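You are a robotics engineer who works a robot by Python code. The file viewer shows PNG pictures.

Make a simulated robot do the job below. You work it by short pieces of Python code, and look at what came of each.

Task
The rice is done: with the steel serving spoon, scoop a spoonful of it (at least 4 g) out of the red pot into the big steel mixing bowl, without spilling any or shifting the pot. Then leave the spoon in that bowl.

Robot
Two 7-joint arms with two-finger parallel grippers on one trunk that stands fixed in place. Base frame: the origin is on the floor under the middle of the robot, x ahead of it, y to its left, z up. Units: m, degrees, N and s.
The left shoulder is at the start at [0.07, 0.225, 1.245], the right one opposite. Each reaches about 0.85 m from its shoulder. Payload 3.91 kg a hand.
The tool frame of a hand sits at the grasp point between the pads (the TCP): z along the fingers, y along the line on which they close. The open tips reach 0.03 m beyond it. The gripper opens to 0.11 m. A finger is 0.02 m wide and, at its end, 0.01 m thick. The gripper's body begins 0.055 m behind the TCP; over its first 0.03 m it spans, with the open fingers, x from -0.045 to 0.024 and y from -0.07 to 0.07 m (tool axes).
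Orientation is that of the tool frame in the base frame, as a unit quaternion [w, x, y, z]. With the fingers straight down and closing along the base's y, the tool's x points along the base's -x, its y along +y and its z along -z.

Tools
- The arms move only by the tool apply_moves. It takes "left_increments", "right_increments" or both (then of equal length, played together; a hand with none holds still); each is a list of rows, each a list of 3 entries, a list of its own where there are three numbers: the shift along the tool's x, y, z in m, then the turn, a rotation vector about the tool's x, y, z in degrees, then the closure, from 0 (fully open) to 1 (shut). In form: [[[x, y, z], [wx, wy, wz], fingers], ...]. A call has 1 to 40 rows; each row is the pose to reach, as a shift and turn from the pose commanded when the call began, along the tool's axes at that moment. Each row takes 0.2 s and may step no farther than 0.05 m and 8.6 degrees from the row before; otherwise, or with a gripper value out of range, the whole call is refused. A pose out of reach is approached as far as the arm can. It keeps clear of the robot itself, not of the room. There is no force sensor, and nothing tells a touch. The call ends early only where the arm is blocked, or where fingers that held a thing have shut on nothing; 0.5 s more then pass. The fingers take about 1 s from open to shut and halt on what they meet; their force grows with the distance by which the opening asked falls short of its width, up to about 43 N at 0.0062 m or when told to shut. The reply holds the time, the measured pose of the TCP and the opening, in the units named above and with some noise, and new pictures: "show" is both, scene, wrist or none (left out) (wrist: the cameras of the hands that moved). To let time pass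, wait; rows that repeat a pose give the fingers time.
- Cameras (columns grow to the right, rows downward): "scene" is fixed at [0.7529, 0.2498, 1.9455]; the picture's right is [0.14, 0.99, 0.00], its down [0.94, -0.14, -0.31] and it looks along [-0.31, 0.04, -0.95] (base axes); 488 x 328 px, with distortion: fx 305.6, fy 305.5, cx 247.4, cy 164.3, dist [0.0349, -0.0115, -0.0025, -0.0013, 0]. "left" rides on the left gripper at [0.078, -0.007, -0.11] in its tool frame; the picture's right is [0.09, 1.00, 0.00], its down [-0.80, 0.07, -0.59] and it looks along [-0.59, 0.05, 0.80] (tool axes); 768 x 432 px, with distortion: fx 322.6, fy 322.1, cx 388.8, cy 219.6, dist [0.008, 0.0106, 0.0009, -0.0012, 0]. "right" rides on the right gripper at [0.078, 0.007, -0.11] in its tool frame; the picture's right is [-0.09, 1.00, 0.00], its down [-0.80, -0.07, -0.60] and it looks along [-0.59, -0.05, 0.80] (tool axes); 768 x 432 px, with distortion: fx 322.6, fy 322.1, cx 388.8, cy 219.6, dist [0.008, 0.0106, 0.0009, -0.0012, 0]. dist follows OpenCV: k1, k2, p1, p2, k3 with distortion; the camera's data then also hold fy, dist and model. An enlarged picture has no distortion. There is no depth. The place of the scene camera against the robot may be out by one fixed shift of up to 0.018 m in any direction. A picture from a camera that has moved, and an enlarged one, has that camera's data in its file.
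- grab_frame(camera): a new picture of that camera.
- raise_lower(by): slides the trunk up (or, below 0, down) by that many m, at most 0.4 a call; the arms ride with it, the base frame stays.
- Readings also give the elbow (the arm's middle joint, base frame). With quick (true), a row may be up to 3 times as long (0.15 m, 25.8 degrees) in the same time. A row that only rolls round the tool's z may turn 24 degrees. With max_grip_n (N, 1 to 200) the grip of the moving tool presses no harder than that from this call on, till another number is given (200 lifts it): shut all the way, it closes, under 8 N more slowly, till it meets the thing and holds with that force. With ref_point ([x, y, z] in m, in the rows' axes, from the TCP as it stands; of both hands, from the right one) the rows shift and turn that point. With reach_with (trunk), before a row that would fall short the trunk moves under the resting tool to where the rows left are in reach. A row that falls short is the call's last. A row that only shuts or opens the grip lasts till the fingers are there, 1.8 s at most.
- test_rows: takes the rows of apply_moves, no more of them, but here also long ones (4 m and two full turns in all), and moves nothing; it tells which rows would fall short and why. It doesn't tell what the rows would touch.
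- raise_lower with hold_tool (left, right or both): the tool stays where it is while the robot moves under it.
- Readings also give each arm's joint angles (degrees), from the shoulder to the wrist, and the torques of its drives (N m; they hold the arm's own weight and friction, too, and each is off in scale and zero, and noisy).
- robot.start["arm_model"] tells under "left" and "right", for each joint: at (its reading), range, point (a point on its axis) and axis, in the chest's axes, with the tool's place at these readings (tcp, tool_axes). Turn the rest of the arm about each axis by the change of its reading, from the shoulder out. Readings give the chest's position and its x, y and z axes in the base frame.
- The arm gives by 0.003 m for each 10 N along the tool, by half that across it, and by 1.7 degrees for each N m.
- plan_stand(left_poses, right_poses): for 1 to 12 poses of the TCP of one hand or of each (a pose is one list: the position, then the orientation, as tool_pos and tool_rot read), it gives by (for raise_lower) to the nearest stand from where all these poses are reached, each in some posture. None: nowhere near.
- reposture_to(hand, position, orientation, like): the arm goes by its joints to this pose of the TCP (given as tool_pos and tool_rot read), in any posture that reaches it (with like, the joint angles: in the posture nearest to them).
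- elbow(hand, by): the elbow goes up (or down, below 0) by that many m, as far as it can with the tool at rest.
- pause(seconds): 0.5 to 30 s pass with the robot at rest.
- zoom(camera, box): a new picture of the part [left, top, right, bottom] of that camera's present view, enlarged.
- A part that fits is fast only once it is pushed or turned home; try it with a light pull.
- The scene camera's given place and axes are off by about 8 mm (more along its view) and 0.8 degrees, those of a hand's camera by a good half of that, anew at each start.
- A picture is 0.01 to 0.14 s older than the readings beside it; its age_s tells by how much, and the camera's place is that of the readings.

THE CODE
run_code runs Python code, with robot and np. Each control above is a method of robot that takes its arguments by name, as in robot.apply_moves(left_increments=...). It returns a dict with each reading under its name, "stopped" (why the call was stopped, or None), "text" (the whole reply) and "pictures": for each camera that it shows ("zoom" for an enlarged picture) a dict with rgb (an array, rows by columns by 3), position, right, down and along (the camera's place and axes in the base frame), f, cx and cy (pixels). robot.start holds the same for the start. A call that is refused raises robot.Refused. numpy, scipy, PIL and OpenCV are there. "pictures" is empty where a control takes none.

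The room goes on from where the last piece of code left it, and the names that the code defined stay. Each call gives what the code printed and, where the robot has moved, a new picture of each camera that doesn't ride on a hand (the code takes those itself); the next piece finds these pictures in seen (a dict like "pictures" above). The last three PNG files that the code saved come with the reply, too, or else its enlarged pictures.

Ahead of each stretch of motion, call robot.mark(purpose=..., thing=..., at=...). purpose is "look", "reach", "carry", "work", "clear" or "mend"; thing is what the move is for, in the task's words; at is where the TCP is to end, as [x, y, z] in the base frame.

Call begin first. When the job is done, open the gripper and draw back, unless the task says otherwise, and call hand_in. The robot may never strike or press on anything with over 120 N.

Request:
begin()

```text
The code runs in /workdir/runs/start0.
clock: 0.0
left_tool_pos: [0.3706, 0.4739, 1.3086]
left_tool_rot: [-0.001, 0.0, 1.0, 0.0]
left_opening: 0.1099
left_joint angles: [158.2, -3.4, 110.5, 87.5, 83.8, 68.2, -164.5]
left_joint torques: [9.57, -5.66, -2.98, -7.25, 0.06, -0.01, 0.06]
left_elbow: [0.189, 0.2262, 1.5184]
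right_tool_pos: [0.3763, 0.0071, 1.2546]
right_tool_rot: [-0.001, 0.0, 1.0, 0.0]
right_opening: 0.1102
right_joint angles: [146.6, 11.0, -102.4, 97.0, -83.7, 54.7, 172.8]
right_joint torques: [12.02, 4.15, 4.55, -5.62, 0.05, 0.03, 0.11]
right_elbow: [0.235, -0.2619, 1.491]
trunk travel left (down, up): [-0.74, 0.2]
chest position: [0.0041, 0.0011, 1.2442]
chest axes: [[1.0, 0.0, -0.0032], [0.0, 1.0, -0.0013], [0.0032, 0.0013, 1.0]]
at 0 s; pictures: scene
```

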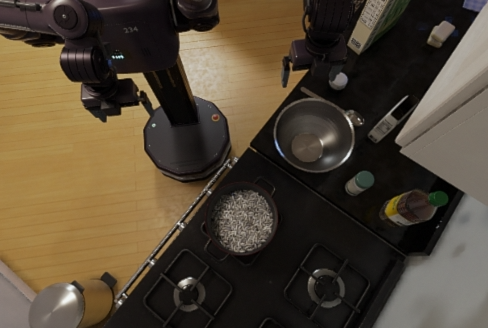

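```python
from PIL import Image
print(robot.start.keys())
print(robot.start['arm_model'])
def save(p,name): Image.fromarray(p['rgb']).save(name)
z=robot.zoom(camera='scene',box=[240,40,420,200])
print(z['text'])
save(z['pictures']['zoom'],'z1.png')
l=robot.grab_frame(camera='left'); save(l['pictures']['left'],'l.png')
r=robot.grab_frame(camera='right'); save(r['pictures']['right'],'r.png')
print({k:v for k,v in l['pictures']['left'].items() if k!='rgb'})
print({k:v for k,v in r['pictures']['right'].items() if k!='rgb'})
print({k:v for k,v in robot.start['pictures']['scene'].items() if k!='rgb'})
```

```text
dict_keys(['stopped', 'text', 'clock', 'left_tool_pos', 'left_tool_rot', 'left_opening', 'left_joint angles', 'left_joint torques', 'left_elbow', 'right_tool_pos', 'right_tool_rot', 'right_opening', 'right_joint angles', 'right_joint torques', 'right_elbow', 'trunk travel left (down, up)', 'chest position', 'chest axes', 'pictures', 'arm_model'])
{'left': {'at': [158.23, -3.41, 110.54, 87.53, 83.78, 68.23, -164.52], 'range': [[-66.0, 170.0], [-23.0, 147.0], [-147.0, 147.0], [2.0, 144.0], [-84.0, 84.0], [-115.0, 115.0], [-172.0, 172.0]], 'point': [[0.066, 0.1533, 0.0006], [0.066, 0.2233, 0.0007], [0.099, 0.2179, 0.0842], [0.1831, 0.2238, 0.2776], [0.2934, 0.4872, 0.286], [0.3607, 0.4687, 0.2586], [0.361, 0.4688, 0.2036]], 'axis': [[0.0, -1.0, -0.0013], [-0.9299, -0.0005, 0.3678], [-0.3672, 0.0607, -0.9282], [-0.8631, 0.3498, 0.3643], [-0.3519, 0.101, -0.9306], [0.2667, 0.9638, 0.0037], [-0.006, -0.0022, 1.0]], 'slides': [False, False, False, False, False, False, False], 'tcp': [0.3618, 0.4691, 0.0686], 'tool_axes': [[-1.0, -0.0002, -0.006], [-0.0002, 1.0, 0.0022], [0.006, 0.0022, -1.0]]}, 'right': {'at': [146.55, 10.96, -102.43, 96.95, -83.65, 54.71, 172.79], 'range':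 [[-66.0, 170.0], [-23.0, 147.0], [-147.0, 147.0], [2.0, 144.0], [-84.0, 84.0], [-115.0, 115.0], [-172.0, 172.0]], 'point': [[0.066, -0.1567, 0.0002], [0.066, -0.2267, 0.0001], [0.1145, -0.2439, 0.074], [0.2332, -0.2649, 0.2471], [0.3057, 0.0115, 0.246], [0.3667, 0.0038, 0.203], [0.367, 0.0039, 0.148]], 'axis': [[0.0, -1.0, -0.0013], [0.8362, 0.0007, -0.5485], [0.5385, -0.1913, 0.8206], [-0.7941, 0.2106, 0.5701], [0.5686, -0.0738, 0.8193], [0.1255, 0.9921, 0.0023], [0.0055, 0.0016, -1.0]], 'slides': [False, False, False, False, False, False, False], 'tcp': [0.3677, 0.0042, 0.013], 'tool_axes': [[-1.0, 0.0, -0.0055], [0.0, 1.0, 0.0016], [0.0055, 0.0016, -1.0]]}}
2.06 times; it has an f, cx and cy of its own
{'position': array([0.293 , 0.4661, 1.4202]), 'right': array([-0.0877,  0.9961, -0.0012]), 'down': array([0.8014, 0.0713, 0.594 ]), 'along': array([ 0.5918,  0.0511, -0.8045]), 'f': 322.6, 'cx': 388.8, 'cy': 219.6, 'fy': 322.1, 'dist': array([ 0.008 ,  0.0106,  0.0009, -0.0012,  0.    ]), 'model': 'radial', 'age_s': 0.098}
{'position': array([0.2979, 0.0156, 1.3653]), 'right': array([ 0.088 ,  0.9961, -0.0015]), 'down': array([ 0.8008, -0.0698,  0.5948]), 'along': array([ 0.5924, -0.0535, -0.8039]), 'f': 322.6, 'cx': 388.8, 'cy': 219.6, 'fy': 322.1, 'dist': array([ 0.008 ,  0.0106,  0.0009, -0.0012,  0.    ]), 'model': 'radial', 'age_s': 0.104}
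{'position': array([0.7529, 0.2498, 1.9455]), 'right': array([0.1429, 0.9897, 0.    ]), 'down': array([ 0.9414, -0.1359, -0.3087]), 'along': array([-0.3056,  0.0441, -0.9512]), 'f': 305.6, 'cx': 247.4, 'cy': 164.3, 'fy': 305.5, 'dist': array([ 0.0349, -0.0115, -0.0025, -0.0013,  0.    ]), 'model': 'radial', 'age_s': 0.101}
at 0 s; pictures: z1.png, l.png, r.png
```

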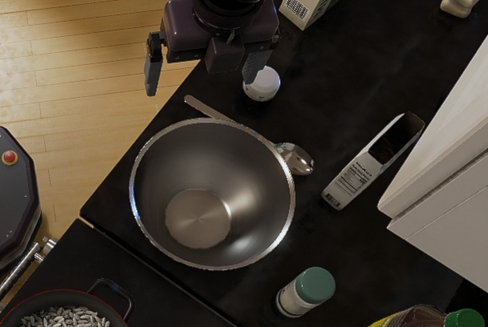

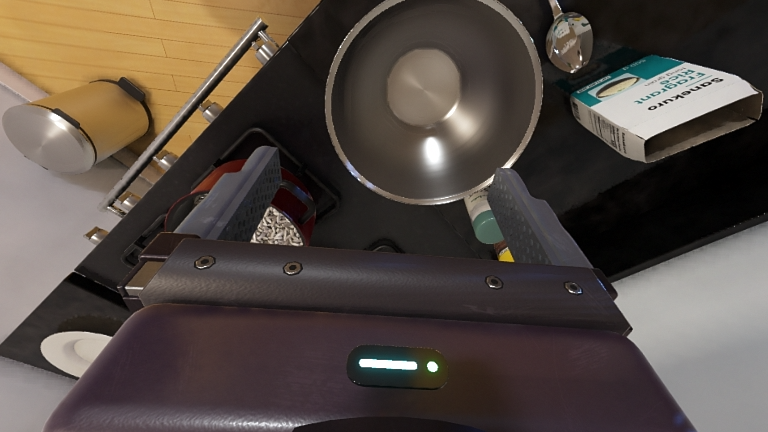

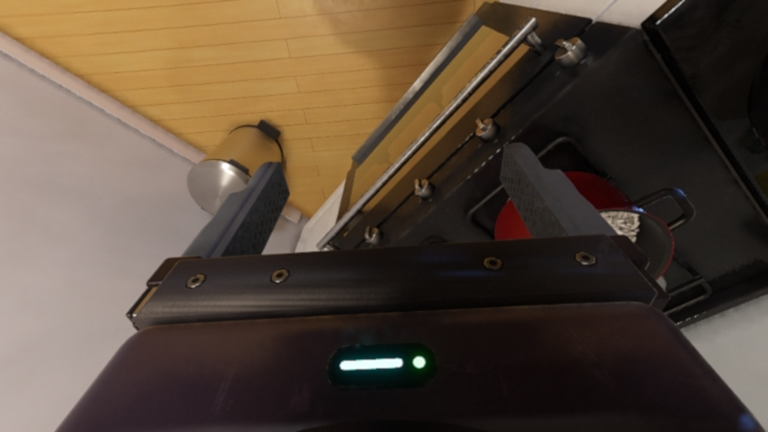

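```python
S0=robot.start['pictures']['scene']; L0=l['pictures']['left']; R0=r['pictures']['right']
z2=robot.zoom(camera='scene',box=[285,70,375,135])['pictures']['zoom']; save(z2,'z2.png')
z3=robot.zoom(camera='scene',box=[180,165,310,265])['pictures']['zoom']; save(z3,'z3.png')
z4=robot.zoom(camera='left',box=[480,0,660,100])['pictures']['zoom']; save(z4,'z4.png')
for q in (z2,z3,z4): print({k:v for k,v in q.items() if k!='rgb'}, q['rgb'].shape)
```

```text
{'position': array([0.7529, 0.2498, 1.9455]), 'right': array([0.1429, 0.9897, 0.    ]), 'down': array([ 0.9414, -0.1359, -0.3087]), 'along': array([-0.3056,  0.0441, -0.9512]), 'f': 1544.8, 'cx': -171.7, 'cy': 474.0, 'age_s': 0.101} (327, 488, 3)
{'position': array([0.7529, 0.2498, 1.9455]), 'right': array([0.1429, 0.9897, 0.    ]), 'down': array([ 0.9414, -0.1359, -0.3087]), 'along': array([-0.3056,  0.0441, -0.9512]), 'f': 1001.7, 'cx': 251.5, 'cy': -2.5, 'age_s': 0.101} (327, 488, 3)
{'position': array([0.293 , 0.4661, 1.4202]), 'right': array([-0.0877,  0.9961, -0.0012]), 'down': array([0.8014, 0.0713, 0.594 ]), 'along': array([ 0.5918,  0.0511, -0.8045]), 'f': 1395.8, 'cx': -393.5, 'cy': 947.7, 'age_s': 0.098} (435, 768, 3)
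at 0 s; pictures: z2.png, z3.png, z4.png
```

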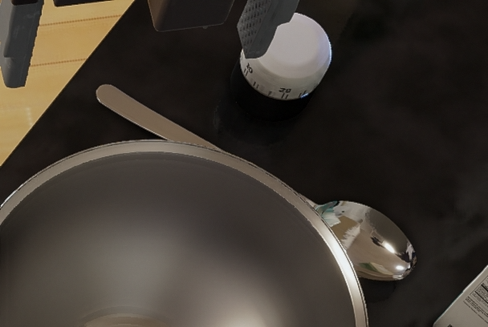

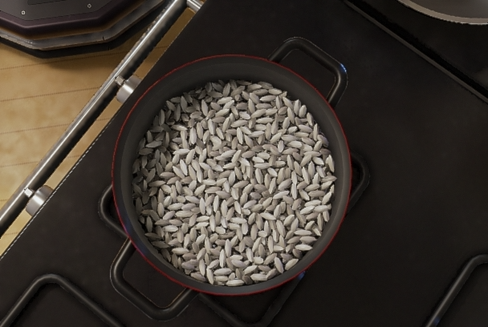

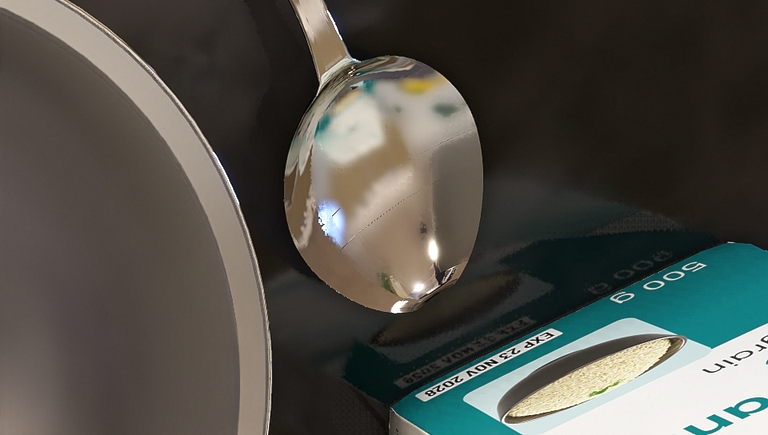

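```python
import cv2
from scipy.spatial.transform import Rotation as Rot
from scipy.optimize import least_squares
def ray(p,u,v):
    if 'dist' in p and p['dist'] is not None:
        K=np.array([[p['f'],0,p['cx']],[0,p.get('fy',p['f']),p['cy']],[0,0,1]])
        x,y=cv2.undistortPoints(np.array([[[u,v]]],float),K,np.array(p['dist']))[0,0]
    else:
        x,y=(u-p['cx'])/p['f'],(v-p['cy'])/p['f']
    d=np.array(p['along'])+x*np.array(p['right'])+y*np.array(p['down'])
    return np.array(p['position'],float),d/np.linalg.norm(d)
def proj(p,P):
    P=np.atleast_2d(P)-p['position']
    c=np.stack([P@p['right'],P@p['down'],P@p['along']],1)
    K=np.array([[p['f'],0,p['cx']],[0,p.get('fy',p['f']),p['cy']],[0,0,1]])
    d=np.array(p['dist']) if 'dist' in p else np.zeros(5)
    return cv2.projectPoints(c,np.zeros(3),np.zeros(3),K,d)[0][:,0]
def tri(*obs):
    A=np.zeros((3,3));b=np.zeros(3);rs=[]
    for p,u,v in obs:
        o,d=ray(p,u,v);M=np.eye(3)-np.outer(d,d);A+=M;b+=M@o;rs.append((o,M))
    X=np.linalg.solve(A,b)
    return X.round(4),[round(float(np.linalg.norm(M@(X-o))),4) for o,M in rs]
def onz(p,u,v,z):
    o,d=ray(p,u,v);return o+d*(z-o[2])/d[2]
z1=z['pictures']['zoom']
print('spoon tip',tri((z2,413,271),(z4,420,305)))
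print('spoon neck',tri((z2,322,208),(z4,338,68)))
print('bowl bottom',tri((z1,198,218),(L0,423,87)))
for n,p in (('S0',S0),('L0',L0),('R0',R0)):
    Image.fromarray(p['rgb']).resize((p['rgb'].shape[1]*2,p['rgb'].shape[0]*2),Image.LANCZOS).save(n+'.png')
```

```text
spoon tip (array([0.3609, 0.7048, 0.9931]), [0.0014, 0.0014])
spoon neck (array([0.3076, 0.6549, 0.998 ]), [0.0002, 0.0002])
bowl bottom (array([0.403 , 0.5161, 0.9565]), [0.0065, 0.0065])
at 0 s; pictures: S0.png, L0.png, R0.png
```

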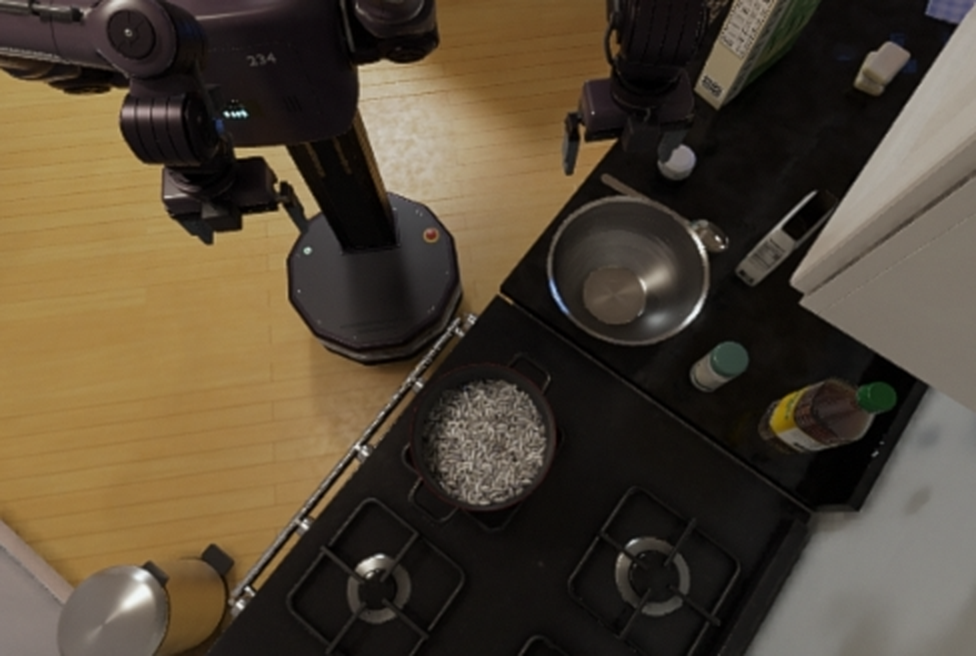

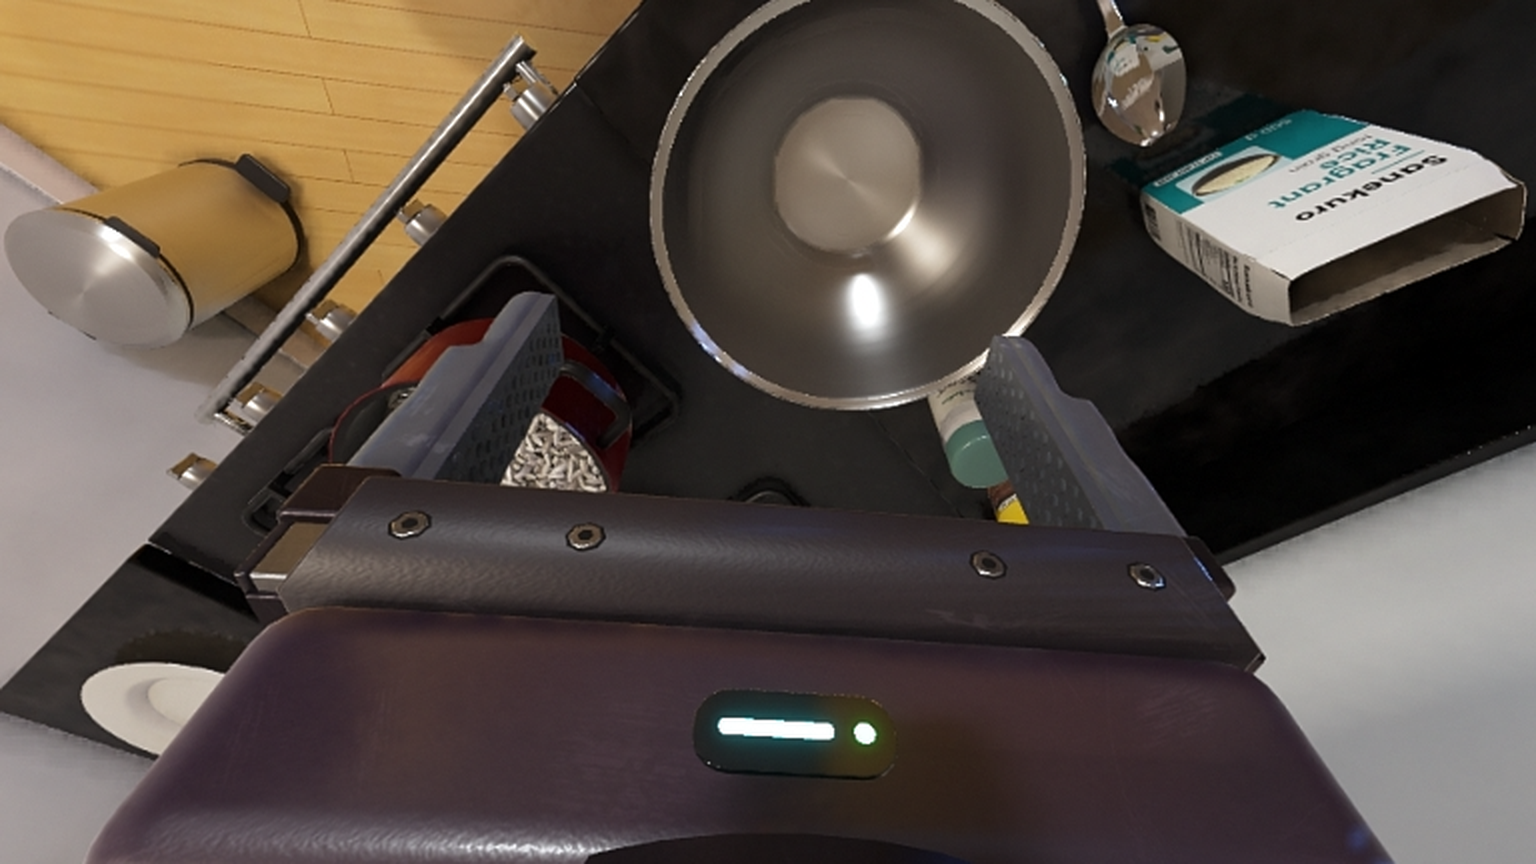

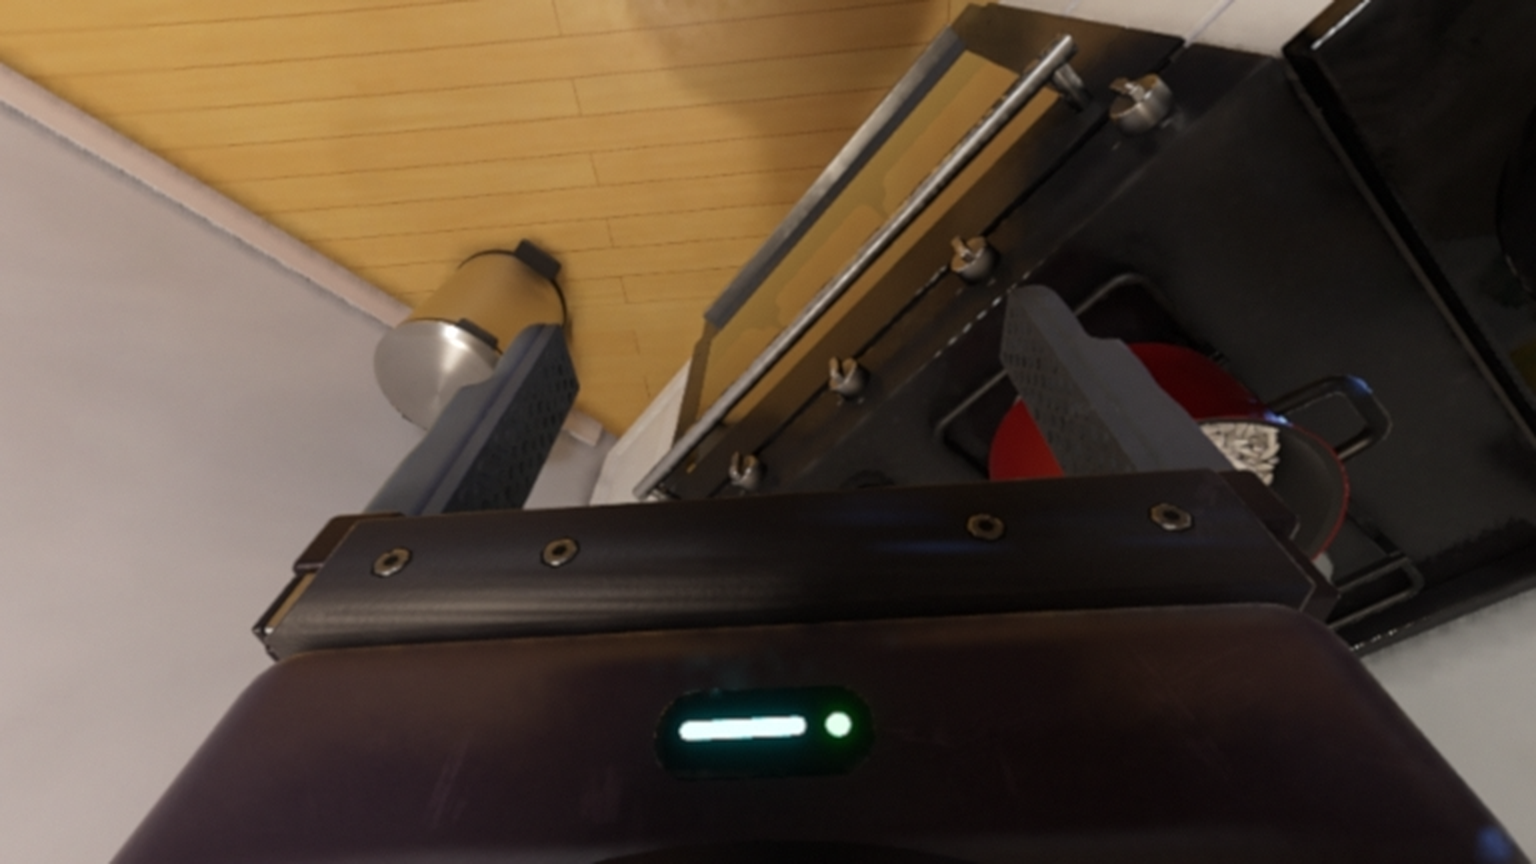

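```python
def zoom(cam,box,name=None,gamma=None):
    p=robot.zoom(camera=cam,box=box)['pictures']['zoom']
    if name:
        im=p['rgb']
        if gamma: im=(255*(im/255.)**gamma).astype(np.uint8)
        im=Image.fromarray(im)
        if cam=='scene': im=im.resize((im.width*2,im.height*2),Image.LANCZOS)
        im.save(name)
    return p
zl=zoom('left',[140,110,380,260],'zl.png',0.6)
zr=zoom('right',[460,120,730,300],'zr.png',0.6)
zs=zoom('scene',[180,140,310,270],'zs.png',0.6)
```

```text
at 0 s; pictures: zl.png, zr.png, zs.png
```

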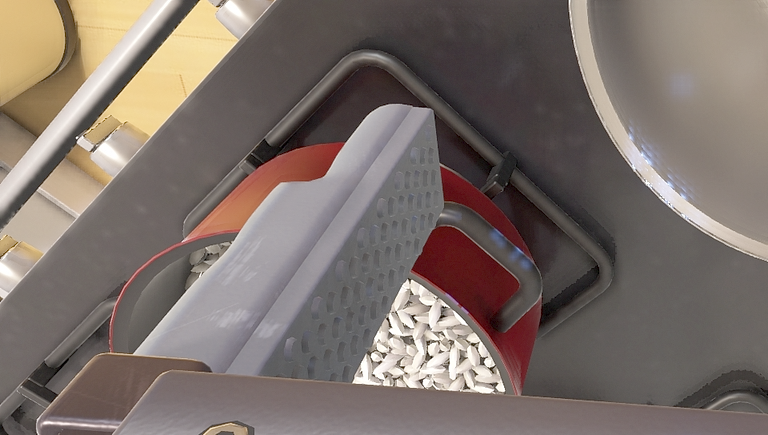

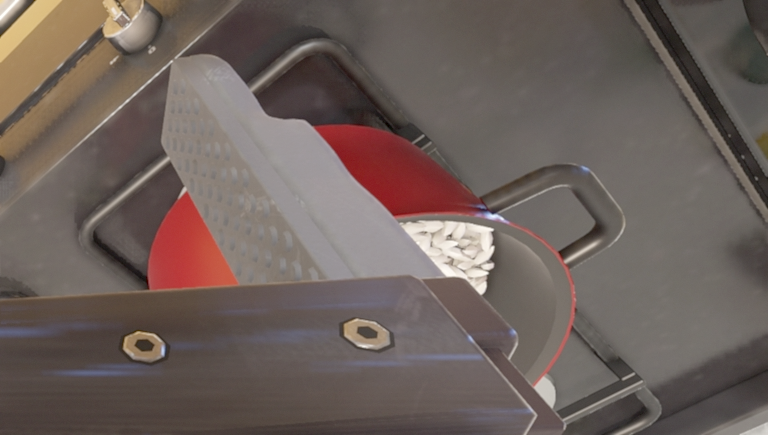

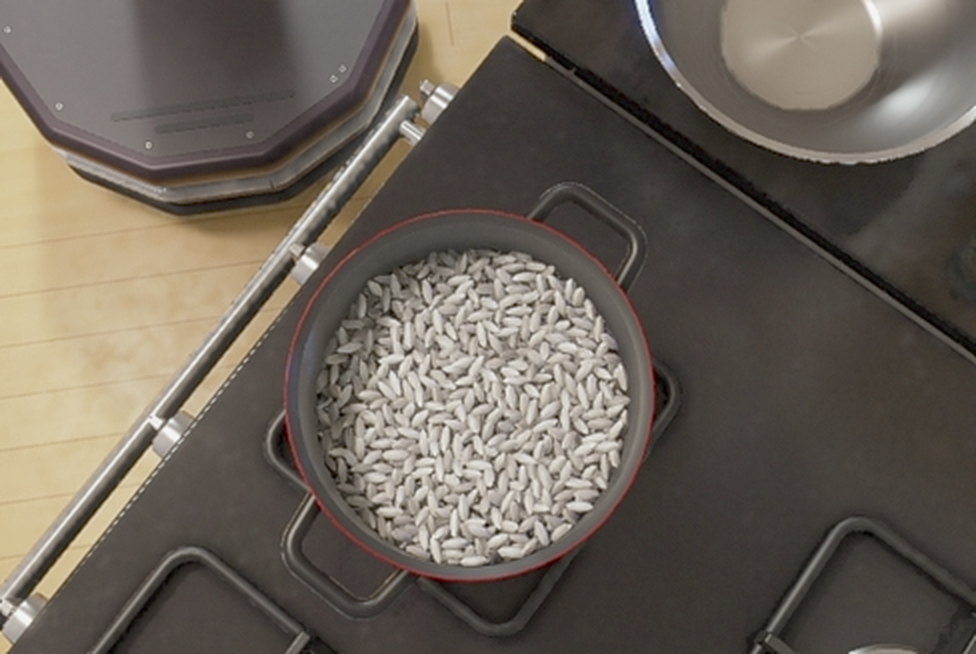

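```python
def fitcircle(obs,x0):
    def res(x):
        out=[]
        for p,pts in obs:
            for u,v in pts:
                P=onz(p,u,v,x[2]); out.append(np.hypot(*(P[:2]-x[:2]))-x[3])
        return np.array(out)
    s=least_squares(res,x0); return s.x.round(4),np.abs(s.fun).max().round(4),s.fun.std().round(4)
im=zs['rgb'].astype(int)
m=(im[...,0]>im[...,1]*2.0+8)&(im[...,0]>25); m[:90]=0; m[:,:135]=0
vs,us=np.nonzero(m); print(len(us))
ps=list(zip(us,vs))[::max(1,len(us)//20)]
pl=[(110,335),(120,292),(150,260),(185,241),(232,231),(415,272),(460,302),(495,345),(513,390)]
pr=[(400,217),(450,213),(500,219),(545,243),(570,275),(576,305),(565,345),(540,380)]
print('all',fitcircle([(zs,ps),(zl,pl),(zr,pr)],[0.6,0.25,1.1,0.1]))
print('s+l',fitcircle([(zs,ps),(zl,pl)],[0.6,0.25,1.1,0.1]))
print('s+r',fitcircle([(zs,ps),(zr,pr)],[0.6,0.25,1.1,0.1]))
print('l+r',fitcircle([(zl,pl),(zr,pr)],[0.6,0.25,1.1,0.1]))
bs=[(129,190),(140,152),(170,125),(205,118),(250,131),(282,160),(295,200),(283,240),(255,262),(220,270),(180,262),(145,232)]
bl=[(x/2,y/2) for x,y in [(650,200),(668,115),(715,42),(770,2),(1010,8),(1060,75),(1086,170),(1068,270),(1020,340),(940,395),(860,410),(770,395),(700,345),(662,275)]]
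print('bowl',fitcircle([(z1,bs),(L0,bl)],[0.4,0.5,1.1,0.1]))
print('stove corner',tri((zs,253,18),(R0,641,29),(L0,287,42)))
print('grate corner',tri((zl,370,58),(zr,318,45)))
print('grate corner2',tri((zl,608,268),(zs,338,197)))
print('grate corner3',tri((zr,85,235),(zs,135,222)))
print('bar end',tri((zs,203,50),(R0,533,20),(L0,260,20)))
```

```text
359
all (array([0.631 , 0.2583, 1.0517, 0.1005]), np.float64(0.0137), np.float64(0.0063))
s+l (array([0.6298, 0.2581, 1.0474, 0.1012]), np.float64(0.0134), np.float64(0.0066))
s+r (array([0.6278, 0.2502, 1.061 , 0.1024]), np.float64(0.0067), np.float64(0.0029))
l+r (array([0.6489, 0.263 , 1.0414, 0.1073]), np.float64(0.0025), np.float64(0.0013))
bowl (array([0.4051, 0.5181, 1.0677, 0.1208]), np.float64(0.0132), np.float64(0.0069))
stove corner (array([0.3687, 0.3189, 0.9105]), [0.0136, 0.0067, 0.0126])
grate corner (array([0.5116, 0.2634, 0.8992]), [0.0007, 0.0007])
grate corner2 (array([0.6292, 0.394 , 0.9163]), [0.008, 0.008])
grate corner3 (array([0.623 , 0.1185, 0.9329]), [0.0001, 0.0001])
bar end (array([0.3611, 0.2394, 0.7742]), [0.0147, 0.0083, 0.0136])
at 0 s; pictures: none, as the robot has not moved
```

```python
from PIL import ImageDraw
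def q2R(q): return Rot.from_quat([q[1],q[2],q[3],q[0]]).as_matrix()
def R2q(R):
    q=Rot.from_matrix(R).as_quat(); return [float(q[3]),float(q[0]),float(q[1]),float(q[2])]
def overlay(p,pts,name,scale=2,gamma=0.6,lines=()):
    im=Image.fromarray((255*(p['rgb']/255.)**gamma).astype(np.uint8)); im=im.resize((im.width*scale,im.height*scale),Image.LANCZOS)
    d=ImageDraw.Draw(im)
    if len(pts):
        for u,v in (proj(p,np.array(pts))+0.5)*scale-0.5: d.ellipse([u-2,v-2,u+2,v+2],fill=(0,255,0))
    for ln in lines:
        d.line([tuple(a) for a in (proj(p,np.array(ln))+0.5)*scale-0.5],fill=(255,255,0))
    im.save(name)
st=robot.start
def tips(h,rd):
    P=np.array(rd[h+'_tool_pos']);R=q2R(rd[h+'_tool_rot']);o=rd[h+'_opening']/2
    return [P+R@np.array([x,s*y,0.03]) for x in(-.01,.01) for s in(-1,1) for y in(o,o+.01)]
zfl=zoom('scene',[270,35,360,95]); overlay(zfl,tips('left',st),'a.png')
zfr=zoom('scene',[75,70,165,130]); overlay(zfr,tips('right',st),'b.png')
overlay(L0,tips('left',st),'c.png')
```

```text
at 0 s; pictures: a.png, b.png, c.png
```

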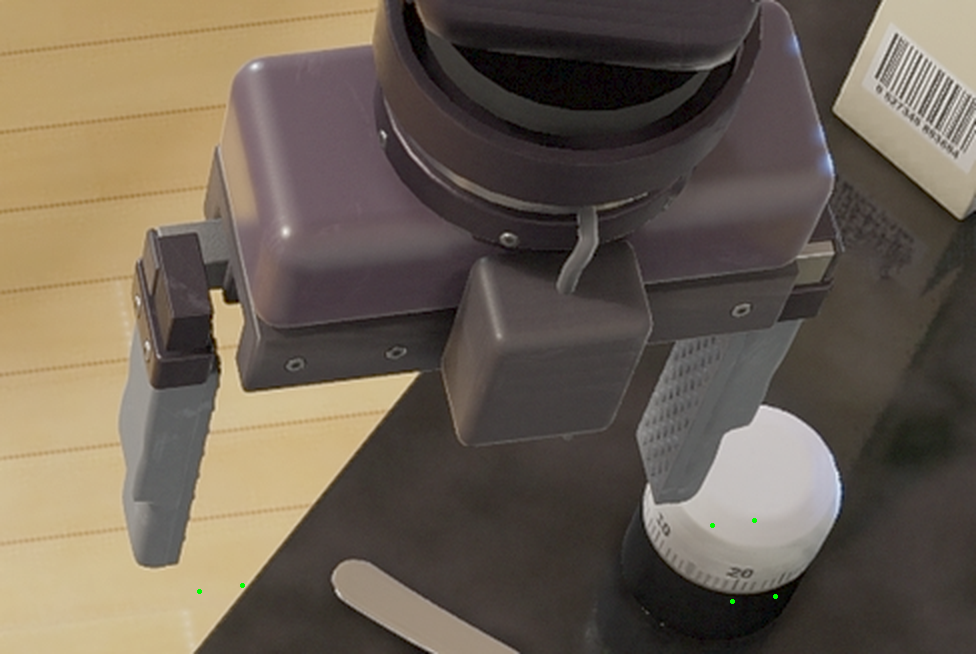

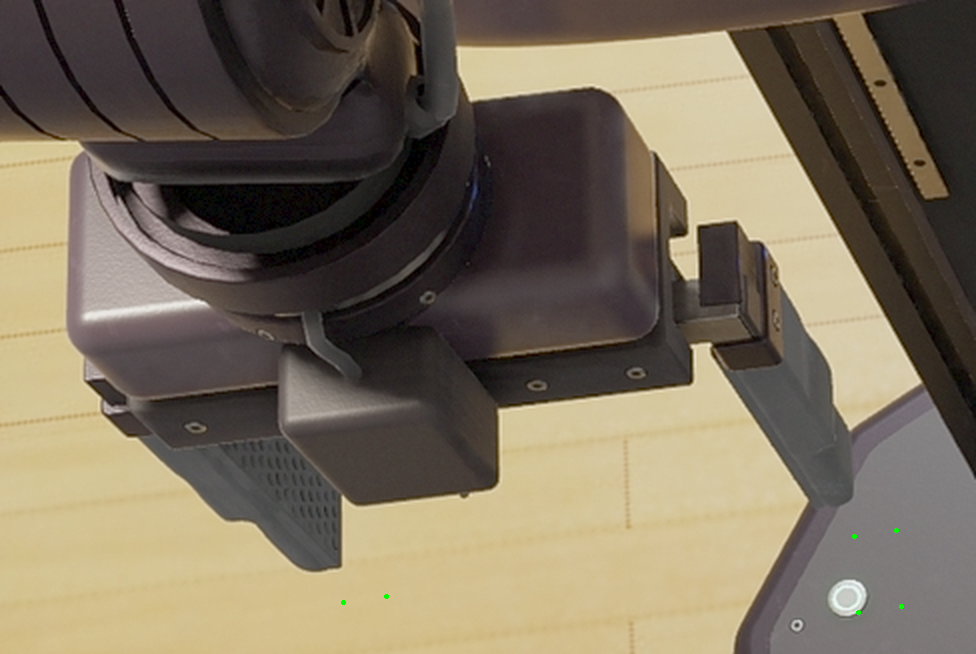

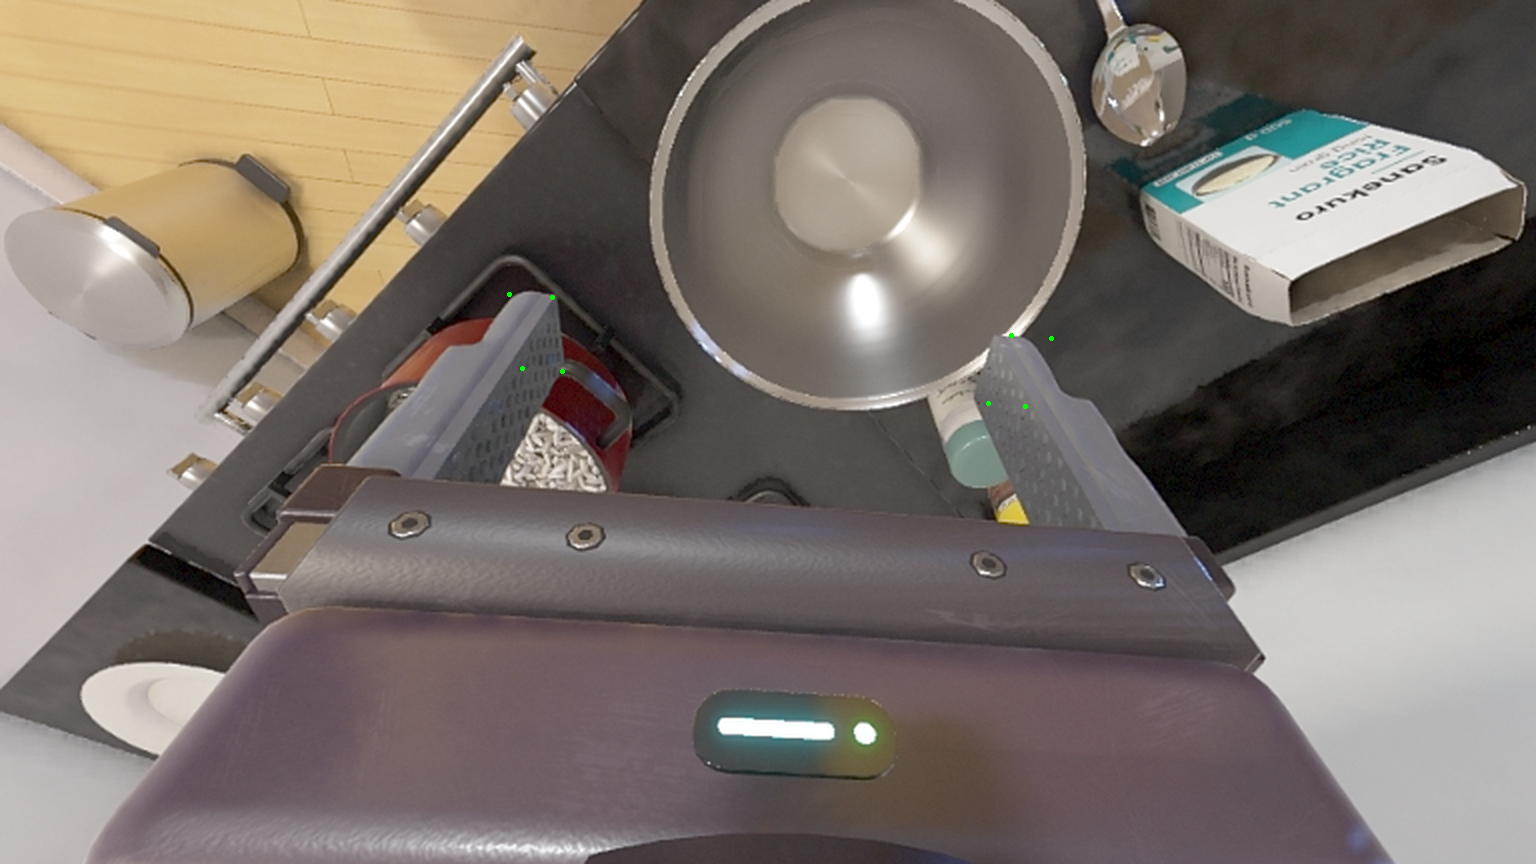

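```python
za=zoom('scene',[195,130,285,190],'a.png',0.55)
zb=zoom('left',[180,0,340,130],'b.png',0.55)
zc=zoom('right',[470,0,690,140],'c.png',0.55)
```

```text
at 0 s; pictures: a.png, b.png, c.png
```

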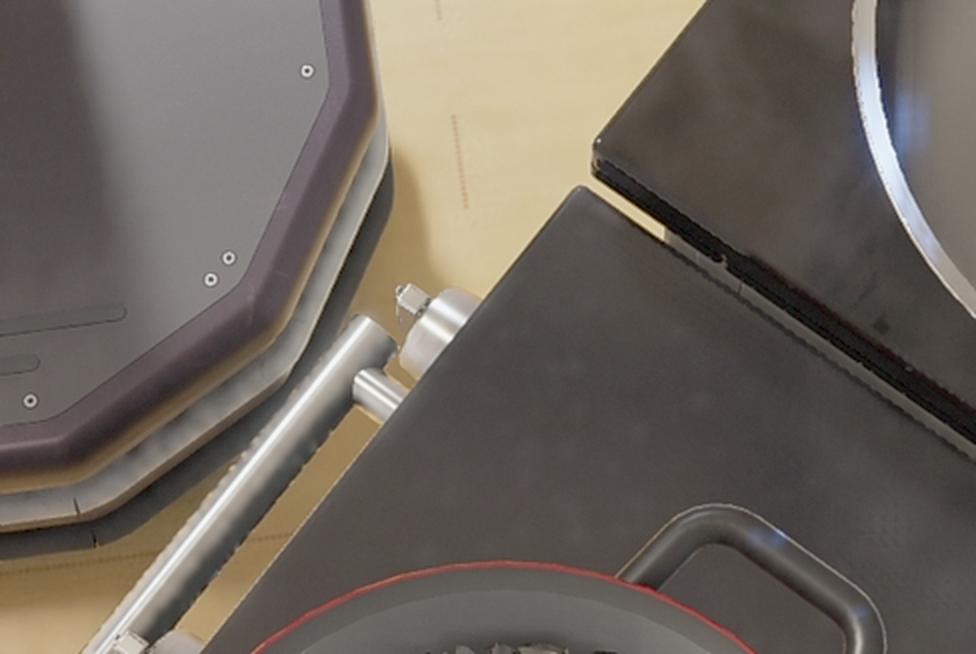

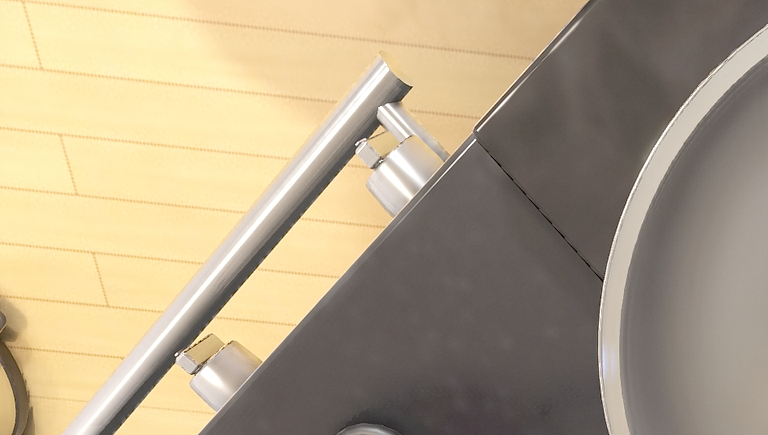

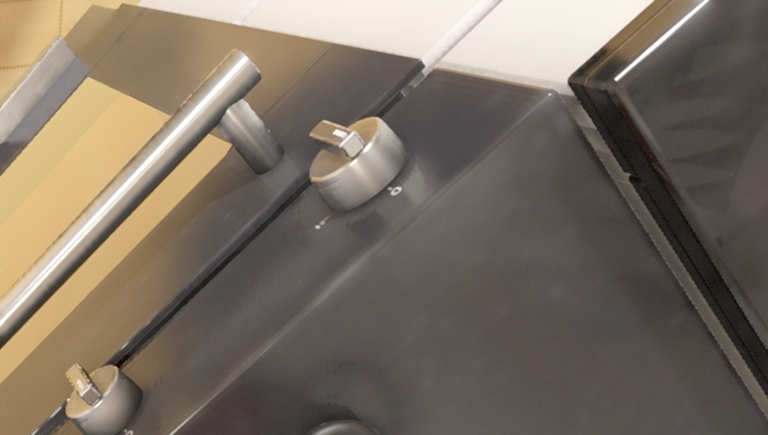

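```python
zd=zoom('scene',[340,85,430,150],'a.png',0.7)
ze=zoom('left',[540,20,768,170],'b.png',0.7)
zf=zoom('scene',[265,90,365,180],'c.png',0.7)
```

```text
at 0 s; pictures: a.png, b.png, c.png
```

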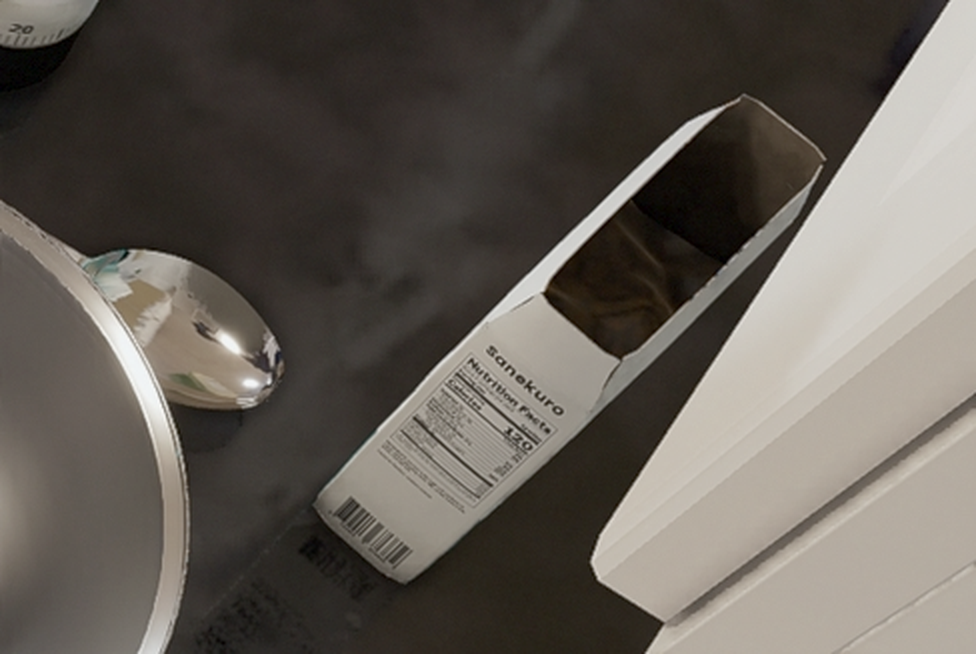

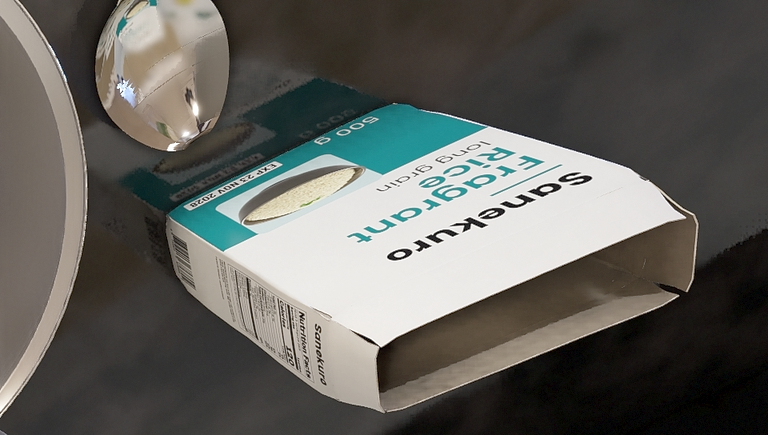

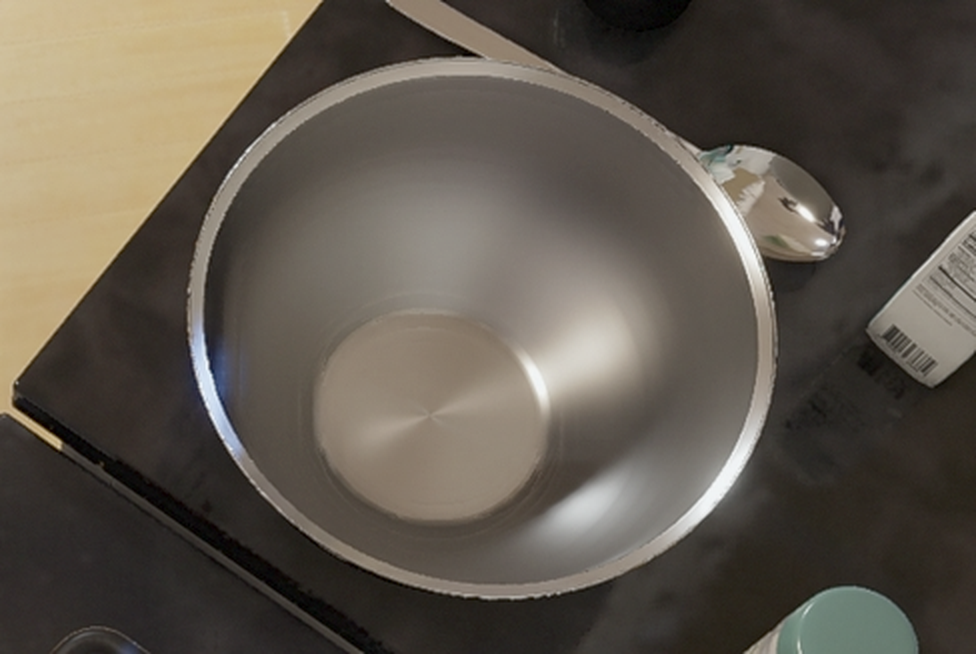

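```python
def h(u,v): return ((u+0.5)/2-0.5,(v+0.5)/2-0.5)
for p in (S0,z1,z2,z3,zs,zfl,zfr,za,zd,zf): p['cam']='s'
for p in (L0,z4,zl,zb,ze): p['cam']='l'
for p in (R0,zr,zc): p['cam']='r'
def corr(p,C):
    c=C[p['cam']]; M=np.stack([p['right'],p['down'],p['along']],1)
    M2=M@Rot.from_rotvec(c[3:]).as_matrix()
    q=dict(p); q['position']=p['position']+M@c[:3]; q['right'],q['down'],q['along']=M2.T
    return q
pts={
'ccorner':[(za,*h(594,147)),(zb,476,131),(zc,612,82)],
'scorner':[(za,*h(581,186)),(zc,554,92)],
'bar':[(za,*h(377,336)),(zb,396,71),(zc,248,66)],
'box1':[(zd,*h(543,293)),(ze,378,347)],
'box2':[(zd,*h(621,360)),(ze,383,411)],
'box3':[(zd,*h(744,95)),(ze,696,215)],
'box4':[(zd,*h(826,160)),(ze,689,293)],
'boxb1':[(zd,*h(314,505)),(ze,167,215)],
'boxb2':[(zd,*h(404,584)),(ze,181,283)],
'bowlc':[(zf,*h(431,416)),(L0,*h(847,176))],
'sptip':[(zd,*h(276,392)),(ze,194,143)],
'g1':[(zl,370,58),(zr,318,45)],
'g2':[(zl,608,268),(zs,*h(675,394))],
'g3':[(zr,85,235),(zs,*h(271,443))],
}
def tp(hh,rd,x,s,dy=0):
    return np.array(rd[hh+'_tool_pos'])+q2R(rd[hh+'_tool_rot'])@np.array([x,s*(rd[hh+'_opening']/2+dy),0.03])
known=[(zfl,*h(180,565),tp('left',st,-.009,-1)),(zfl,*h(657,503),tp('left',st,-.009,1)),
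(zfr,*h(341,566),tp('right',st,-.009,-1)),(zfr,*h(812,505),tp('right',st,-.009,1)),
(L0,*h(555,296),tp('left',st,.009,-1)),(L0,*h(995,336),tp('left',st,.009,1)),
(R0,*h(562,324),tp('right',st,.009,-1)),(R0,*h(1008,290),tp('right',st,.009,1))]
bs2=[h(*a) for a in [(187,320),(210,205),(280,118),(370,70),(470,57),(590,85),(690,145),(755,235),(777,330),(755,440),(690,530),(600,585),(500,600),(390,580),(290,520),(215,425)]]
circ={'pot':[(zs,ps),(zl,pl),(zr,pr)],'bowl':[(zf,bs2),(L0,bl)]}
circ0={'pot':[.64,.26,1.04,.105],'bowl':[.41,.53,1.04,.125]}
def BA(pts,known,circ,verbose=True):
    names=list(pts); cn=list(circ)
    x0=np.concatenate([np.zeros(18)]+[tri(*pts[n])[0] for n in names]+[circ0[n] for n in cn])
    def unpack(x): return {'s':x[:6],'l':x[6:12],'r':x[12:18]}
    def res(x):
        C=unpack(x); cache={}
        def cc(p):
            if id(p) not in cache: cache[id(p)]=corr(p,C)
            return cache[id(p)]
        out=[C['s'][:3]/0.012,C['s'][3:]/np.radians(.6)]
        for k in 'lr': out+=[C[k][:3]/0.003,C[k][3:]/np.radians(.35)]
        for i,n in enumerate(names):
            X=x[18+3*i:21+3*i]
            for p,u,v in pts[n]: out.append((proj(cc(p),X)[0]-[u,v])/p['f']/0.002)
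        for p,u,v,X in known: out.append((proj(cc(p),X)[0]-[u,v])/p['f']*np.linalg.norm(X-p['position'])/0.0015)
        for j,n in enumerate(cn):
            c=x[18+3*len(names)+4*j:][:4]
            for p,pp in circ[n]:
                out.append([(np.hypot(*(onz(cc(p),u,v,c[2])[:2]-c[:2]))-c[3])/0.0015 for u,v in pp])
        return np.concatenate(out)
    s=least_squares(res,x0,loss='soft_l1',x_scale=0.01)
    C=unpack(s.x); P={n:s.x[18+3*i:21+3*i] for i,n in enumerate(names)}
    for j,n in enumerate(cn): P[n]=s.x[18+3*len(names)+4*j:][:4]
    if verbose:
        for k in C: print(k,C[k][:3].round(4),np.degrees(C[k][3:]).round(2))
        for n in P: print(n,P[n].round(4), tri(*[(corr(p,C),u,v) for p,u,v in pts[n]])[1] if n in pts else '')
        print('rms',s.fun.std(),np.abs(s.fun).max())
    return C,P
C,P=BA(pts,known,circ)
for zz in (0.92,0.93,0.94,0.95): print(zz,onz(corr(zfl,C),*h(335,570),zz).round(4),onz(corr(z4,C),338,68,zz).round(4),onz(corr(z2,C),322,208,zz).round(4))
```

```text
s [ 0.0167  0.0171 -0.0109] [-0.58 -0.09 -0.05]
l [ 0.0008  0.0018 -0.0075] [-0.19  0.16 -0.31]
r [-0.0022  0.0042 -0.0019] [ 0.09 -0.03 -0.39]
ccorner [0.3716 0.3297 0.9062] [0.0007, 0.0003, 0.0005]
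scorner [0.3769 0.3234 0.8822] [0.0003, 0.0003]
bar [0.373  0.2458 0.7418] [0.0005, 0.0006, 0.0005]
box1 [0.4074 0.7634 1.0831] [0.0006, 0.0006]
box2 [0.4331 0.7806 1.0832] [0.0007, 0.0007]
box3 [0.3494 0.8459 1.0848] [0.0, 0.0]
box4 [0.3757 0.864  1.0853] [0.0, 0.0]
boxb1 [0.4055 0.7565 0.9138] [0.0, 0.0]
boxb2 [0.4401 0.7802 0.9133] [0.0003, 0.0003]
bowlc [0.4175 0.5309 0.9084] [0.0007, 0.0007]
sptip [0.3673 0.7451 0.9317] [0.0003, 0.0003]
g1 [0.5138 0.2618 0.8989] [0.0003, 0.0003]
g2 [0.6547 0.3995 0.8901] [0.0004, 0.0004]
g3 [0.65   0.1245 0.9006] [0.0003, 0.0003]
pot [0.6518 0.262  1.0425 0.1079] 
bowl [0.4189 0.5309 1.0369 0.1302] 
rms 0.5332051658597784 2.513225479739025
0.92 [0.1804 0.5533 0.92  ] [0.3078 0.6935 0.92  ] [0.3027 0.6982 0.92  ]
0.93 [0.1862 0.5505 0.93  ] [0.3074 0.689  0.93  ] [0.3073 0.694  0.93  ]
0.94 [0.192  0.5476 0.94  ] [0.3071 0.6845 0.94  ] [0.3119 0.6898 0.94  ]
0.95 [0.1977 0.5448 0.95  ] [0.3067 0.6801 0.95  ] [0.3164 0.6856 0.95  ]
at 0 s; pictures: none, as the robot has not moved
```

```python
pot=P['pot']
def cyl(p,u,v,c,r):
    o,d=ray(p,u,v); a=d[:2]@d[:2]; e=o[:2]-c[:2]; b=2*e@d[:2]; cc=e@e-r*r
    t=(-b+np.sqrt(b*b-4*a*cc))/(2*a); return o+t*d
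for r_ in (0.104,0.1,0.095):
    print(r_,[cyl(corr(zr,C),u,v,pot,r_)[2].round(3) for u,v in [(493,240),(492,265),(485,290)]],[cyl(corr(zs,C),*h(u,v),pot,r_)[2].round(3) for u,v in [(470,251),(400,268),(540,262),(350,310),(590,295)]])
def ori(az,tilt,roll=0):
    a=np.radians(az);t=np.radians(tilt)
    s=np.array([np.cos(a),np.sin(a),0]);up=np.array([0,0,1.])
    zt=np.sin(t)*s-np.cos(t)*up; xt=-(np.cos(t)*s+np.sin(t)*up)
    return np.stack([xt,np.cross(zt,xt),zt],1)
cmd=[np.array(st['left_tool_pos']),q2R(st['left_tool_rot'])]
def rows(poses,base=None):
    p0,R0_=base or cmd
    return [[(R0_.T@(np.array(p)-p0)).tolist(),np.degrees(Rot.from_matrix(R0_.T@R).as_rotvec()).tolist(),float(g)] for p,R,g in poses]
for al in (25,40):
  for az in (45,20):
    s=np.array([np.cos(np.radians(az)),np.sin(np.radians(az)),0])
    seq=[([0.17,0.545,1.05],ori(45,al),0),([0.197,0.572,0.94],ori(45,al),0),([0.21,0.55,1.15],ori(45,al-10),0),
     (np.array([.652,.262,1.24])-0.12*s,ori(az,al-55),0),(np.array([.652,.262,1.13])-0.12*s,ori(az,al-60),0),(np.array([.652,.262,1.1])-0.11*s,ori(az,al-35),0),(np.array([.652,.262,1.16])-0.16*s,ori(az,al-15),0),
     (np.array([.419,.531,1.16])-0.2*s,ori(az,al-15),0),(np.array([.419,.531,1.16])-0.1*s,ori(az,al-60),0),(np.array([.419,.531,1.08])-0.14*s,ori(az,al-35),0)]
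    print(al,az,robot.test_rows(left_increments=rows(seq))['text'])
```

```text
0.104 [np.float64(0.975), np.float64(0.978), np.float64(0.98)] [np.float64(0.946), np.float64(0.948), np.float64(0.956), np.float64(0.943), np.float64(0.963)]
0.1 [np.float64(0.983), np.float64(0.983), np.float64(0.984)] [np.float64(0.963), np.float64(0.966), np.float64(0.976), np.float64(0.964), np.float64(0.986)]
0.095 [np.float64(0.995), np.float64(0.991), np.float64(0.99)] [np.float64(0.986), np.float64(0.989), np.float64(1.0), np.float64(0.99), np.float64(1.015)]
25 45 left hand would fall short: row 1, 2, 3, 4, 5, 6, 7, 8, 9 (row 1: joint 5, 7 at its end (1 is at the shoulder); short by 0.294 m and 45.0 degrees; another posture of the arm reaches the last pose; with reach_with the robot looks for a place from which the rows are in reach)
25 20 left hand would fall short: row 1, 2, 3, 4, 5, 6, 7, 8, 9, 10 (row 1: joint 5, 7 at its end (1 is at the shoulder); short by 0.294 m and 45.0 degrees; another posture of the arm reaches the last pose; with reach_with the robot looks for a place from which the rows are in reach)
40 45 left hand would fall short: row 1, 2, 3, 4, 5, 6, 7, 8, 9, 10 (row 1: joint 5, 7 at its end (1 is at the shoulder); short by 0.301 m and 53.0 degrees; another posture of the arm reaches the last pose; with reach_with the robot looks for a place from which the rows are in reach)
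40 20 left hand would fall short: row 1, 2, 3, 4, 5, 6, 7, 8, 9, 10 (row 1: joint 5, 7 at its end (1 is at the shoulder); short by 0.301 m and 53.0 degrees; another posture of the arm reaches the last pose; with reach_with the robot looks for a place from which the rows are in reach)
at 0 s; pictures: scene
```

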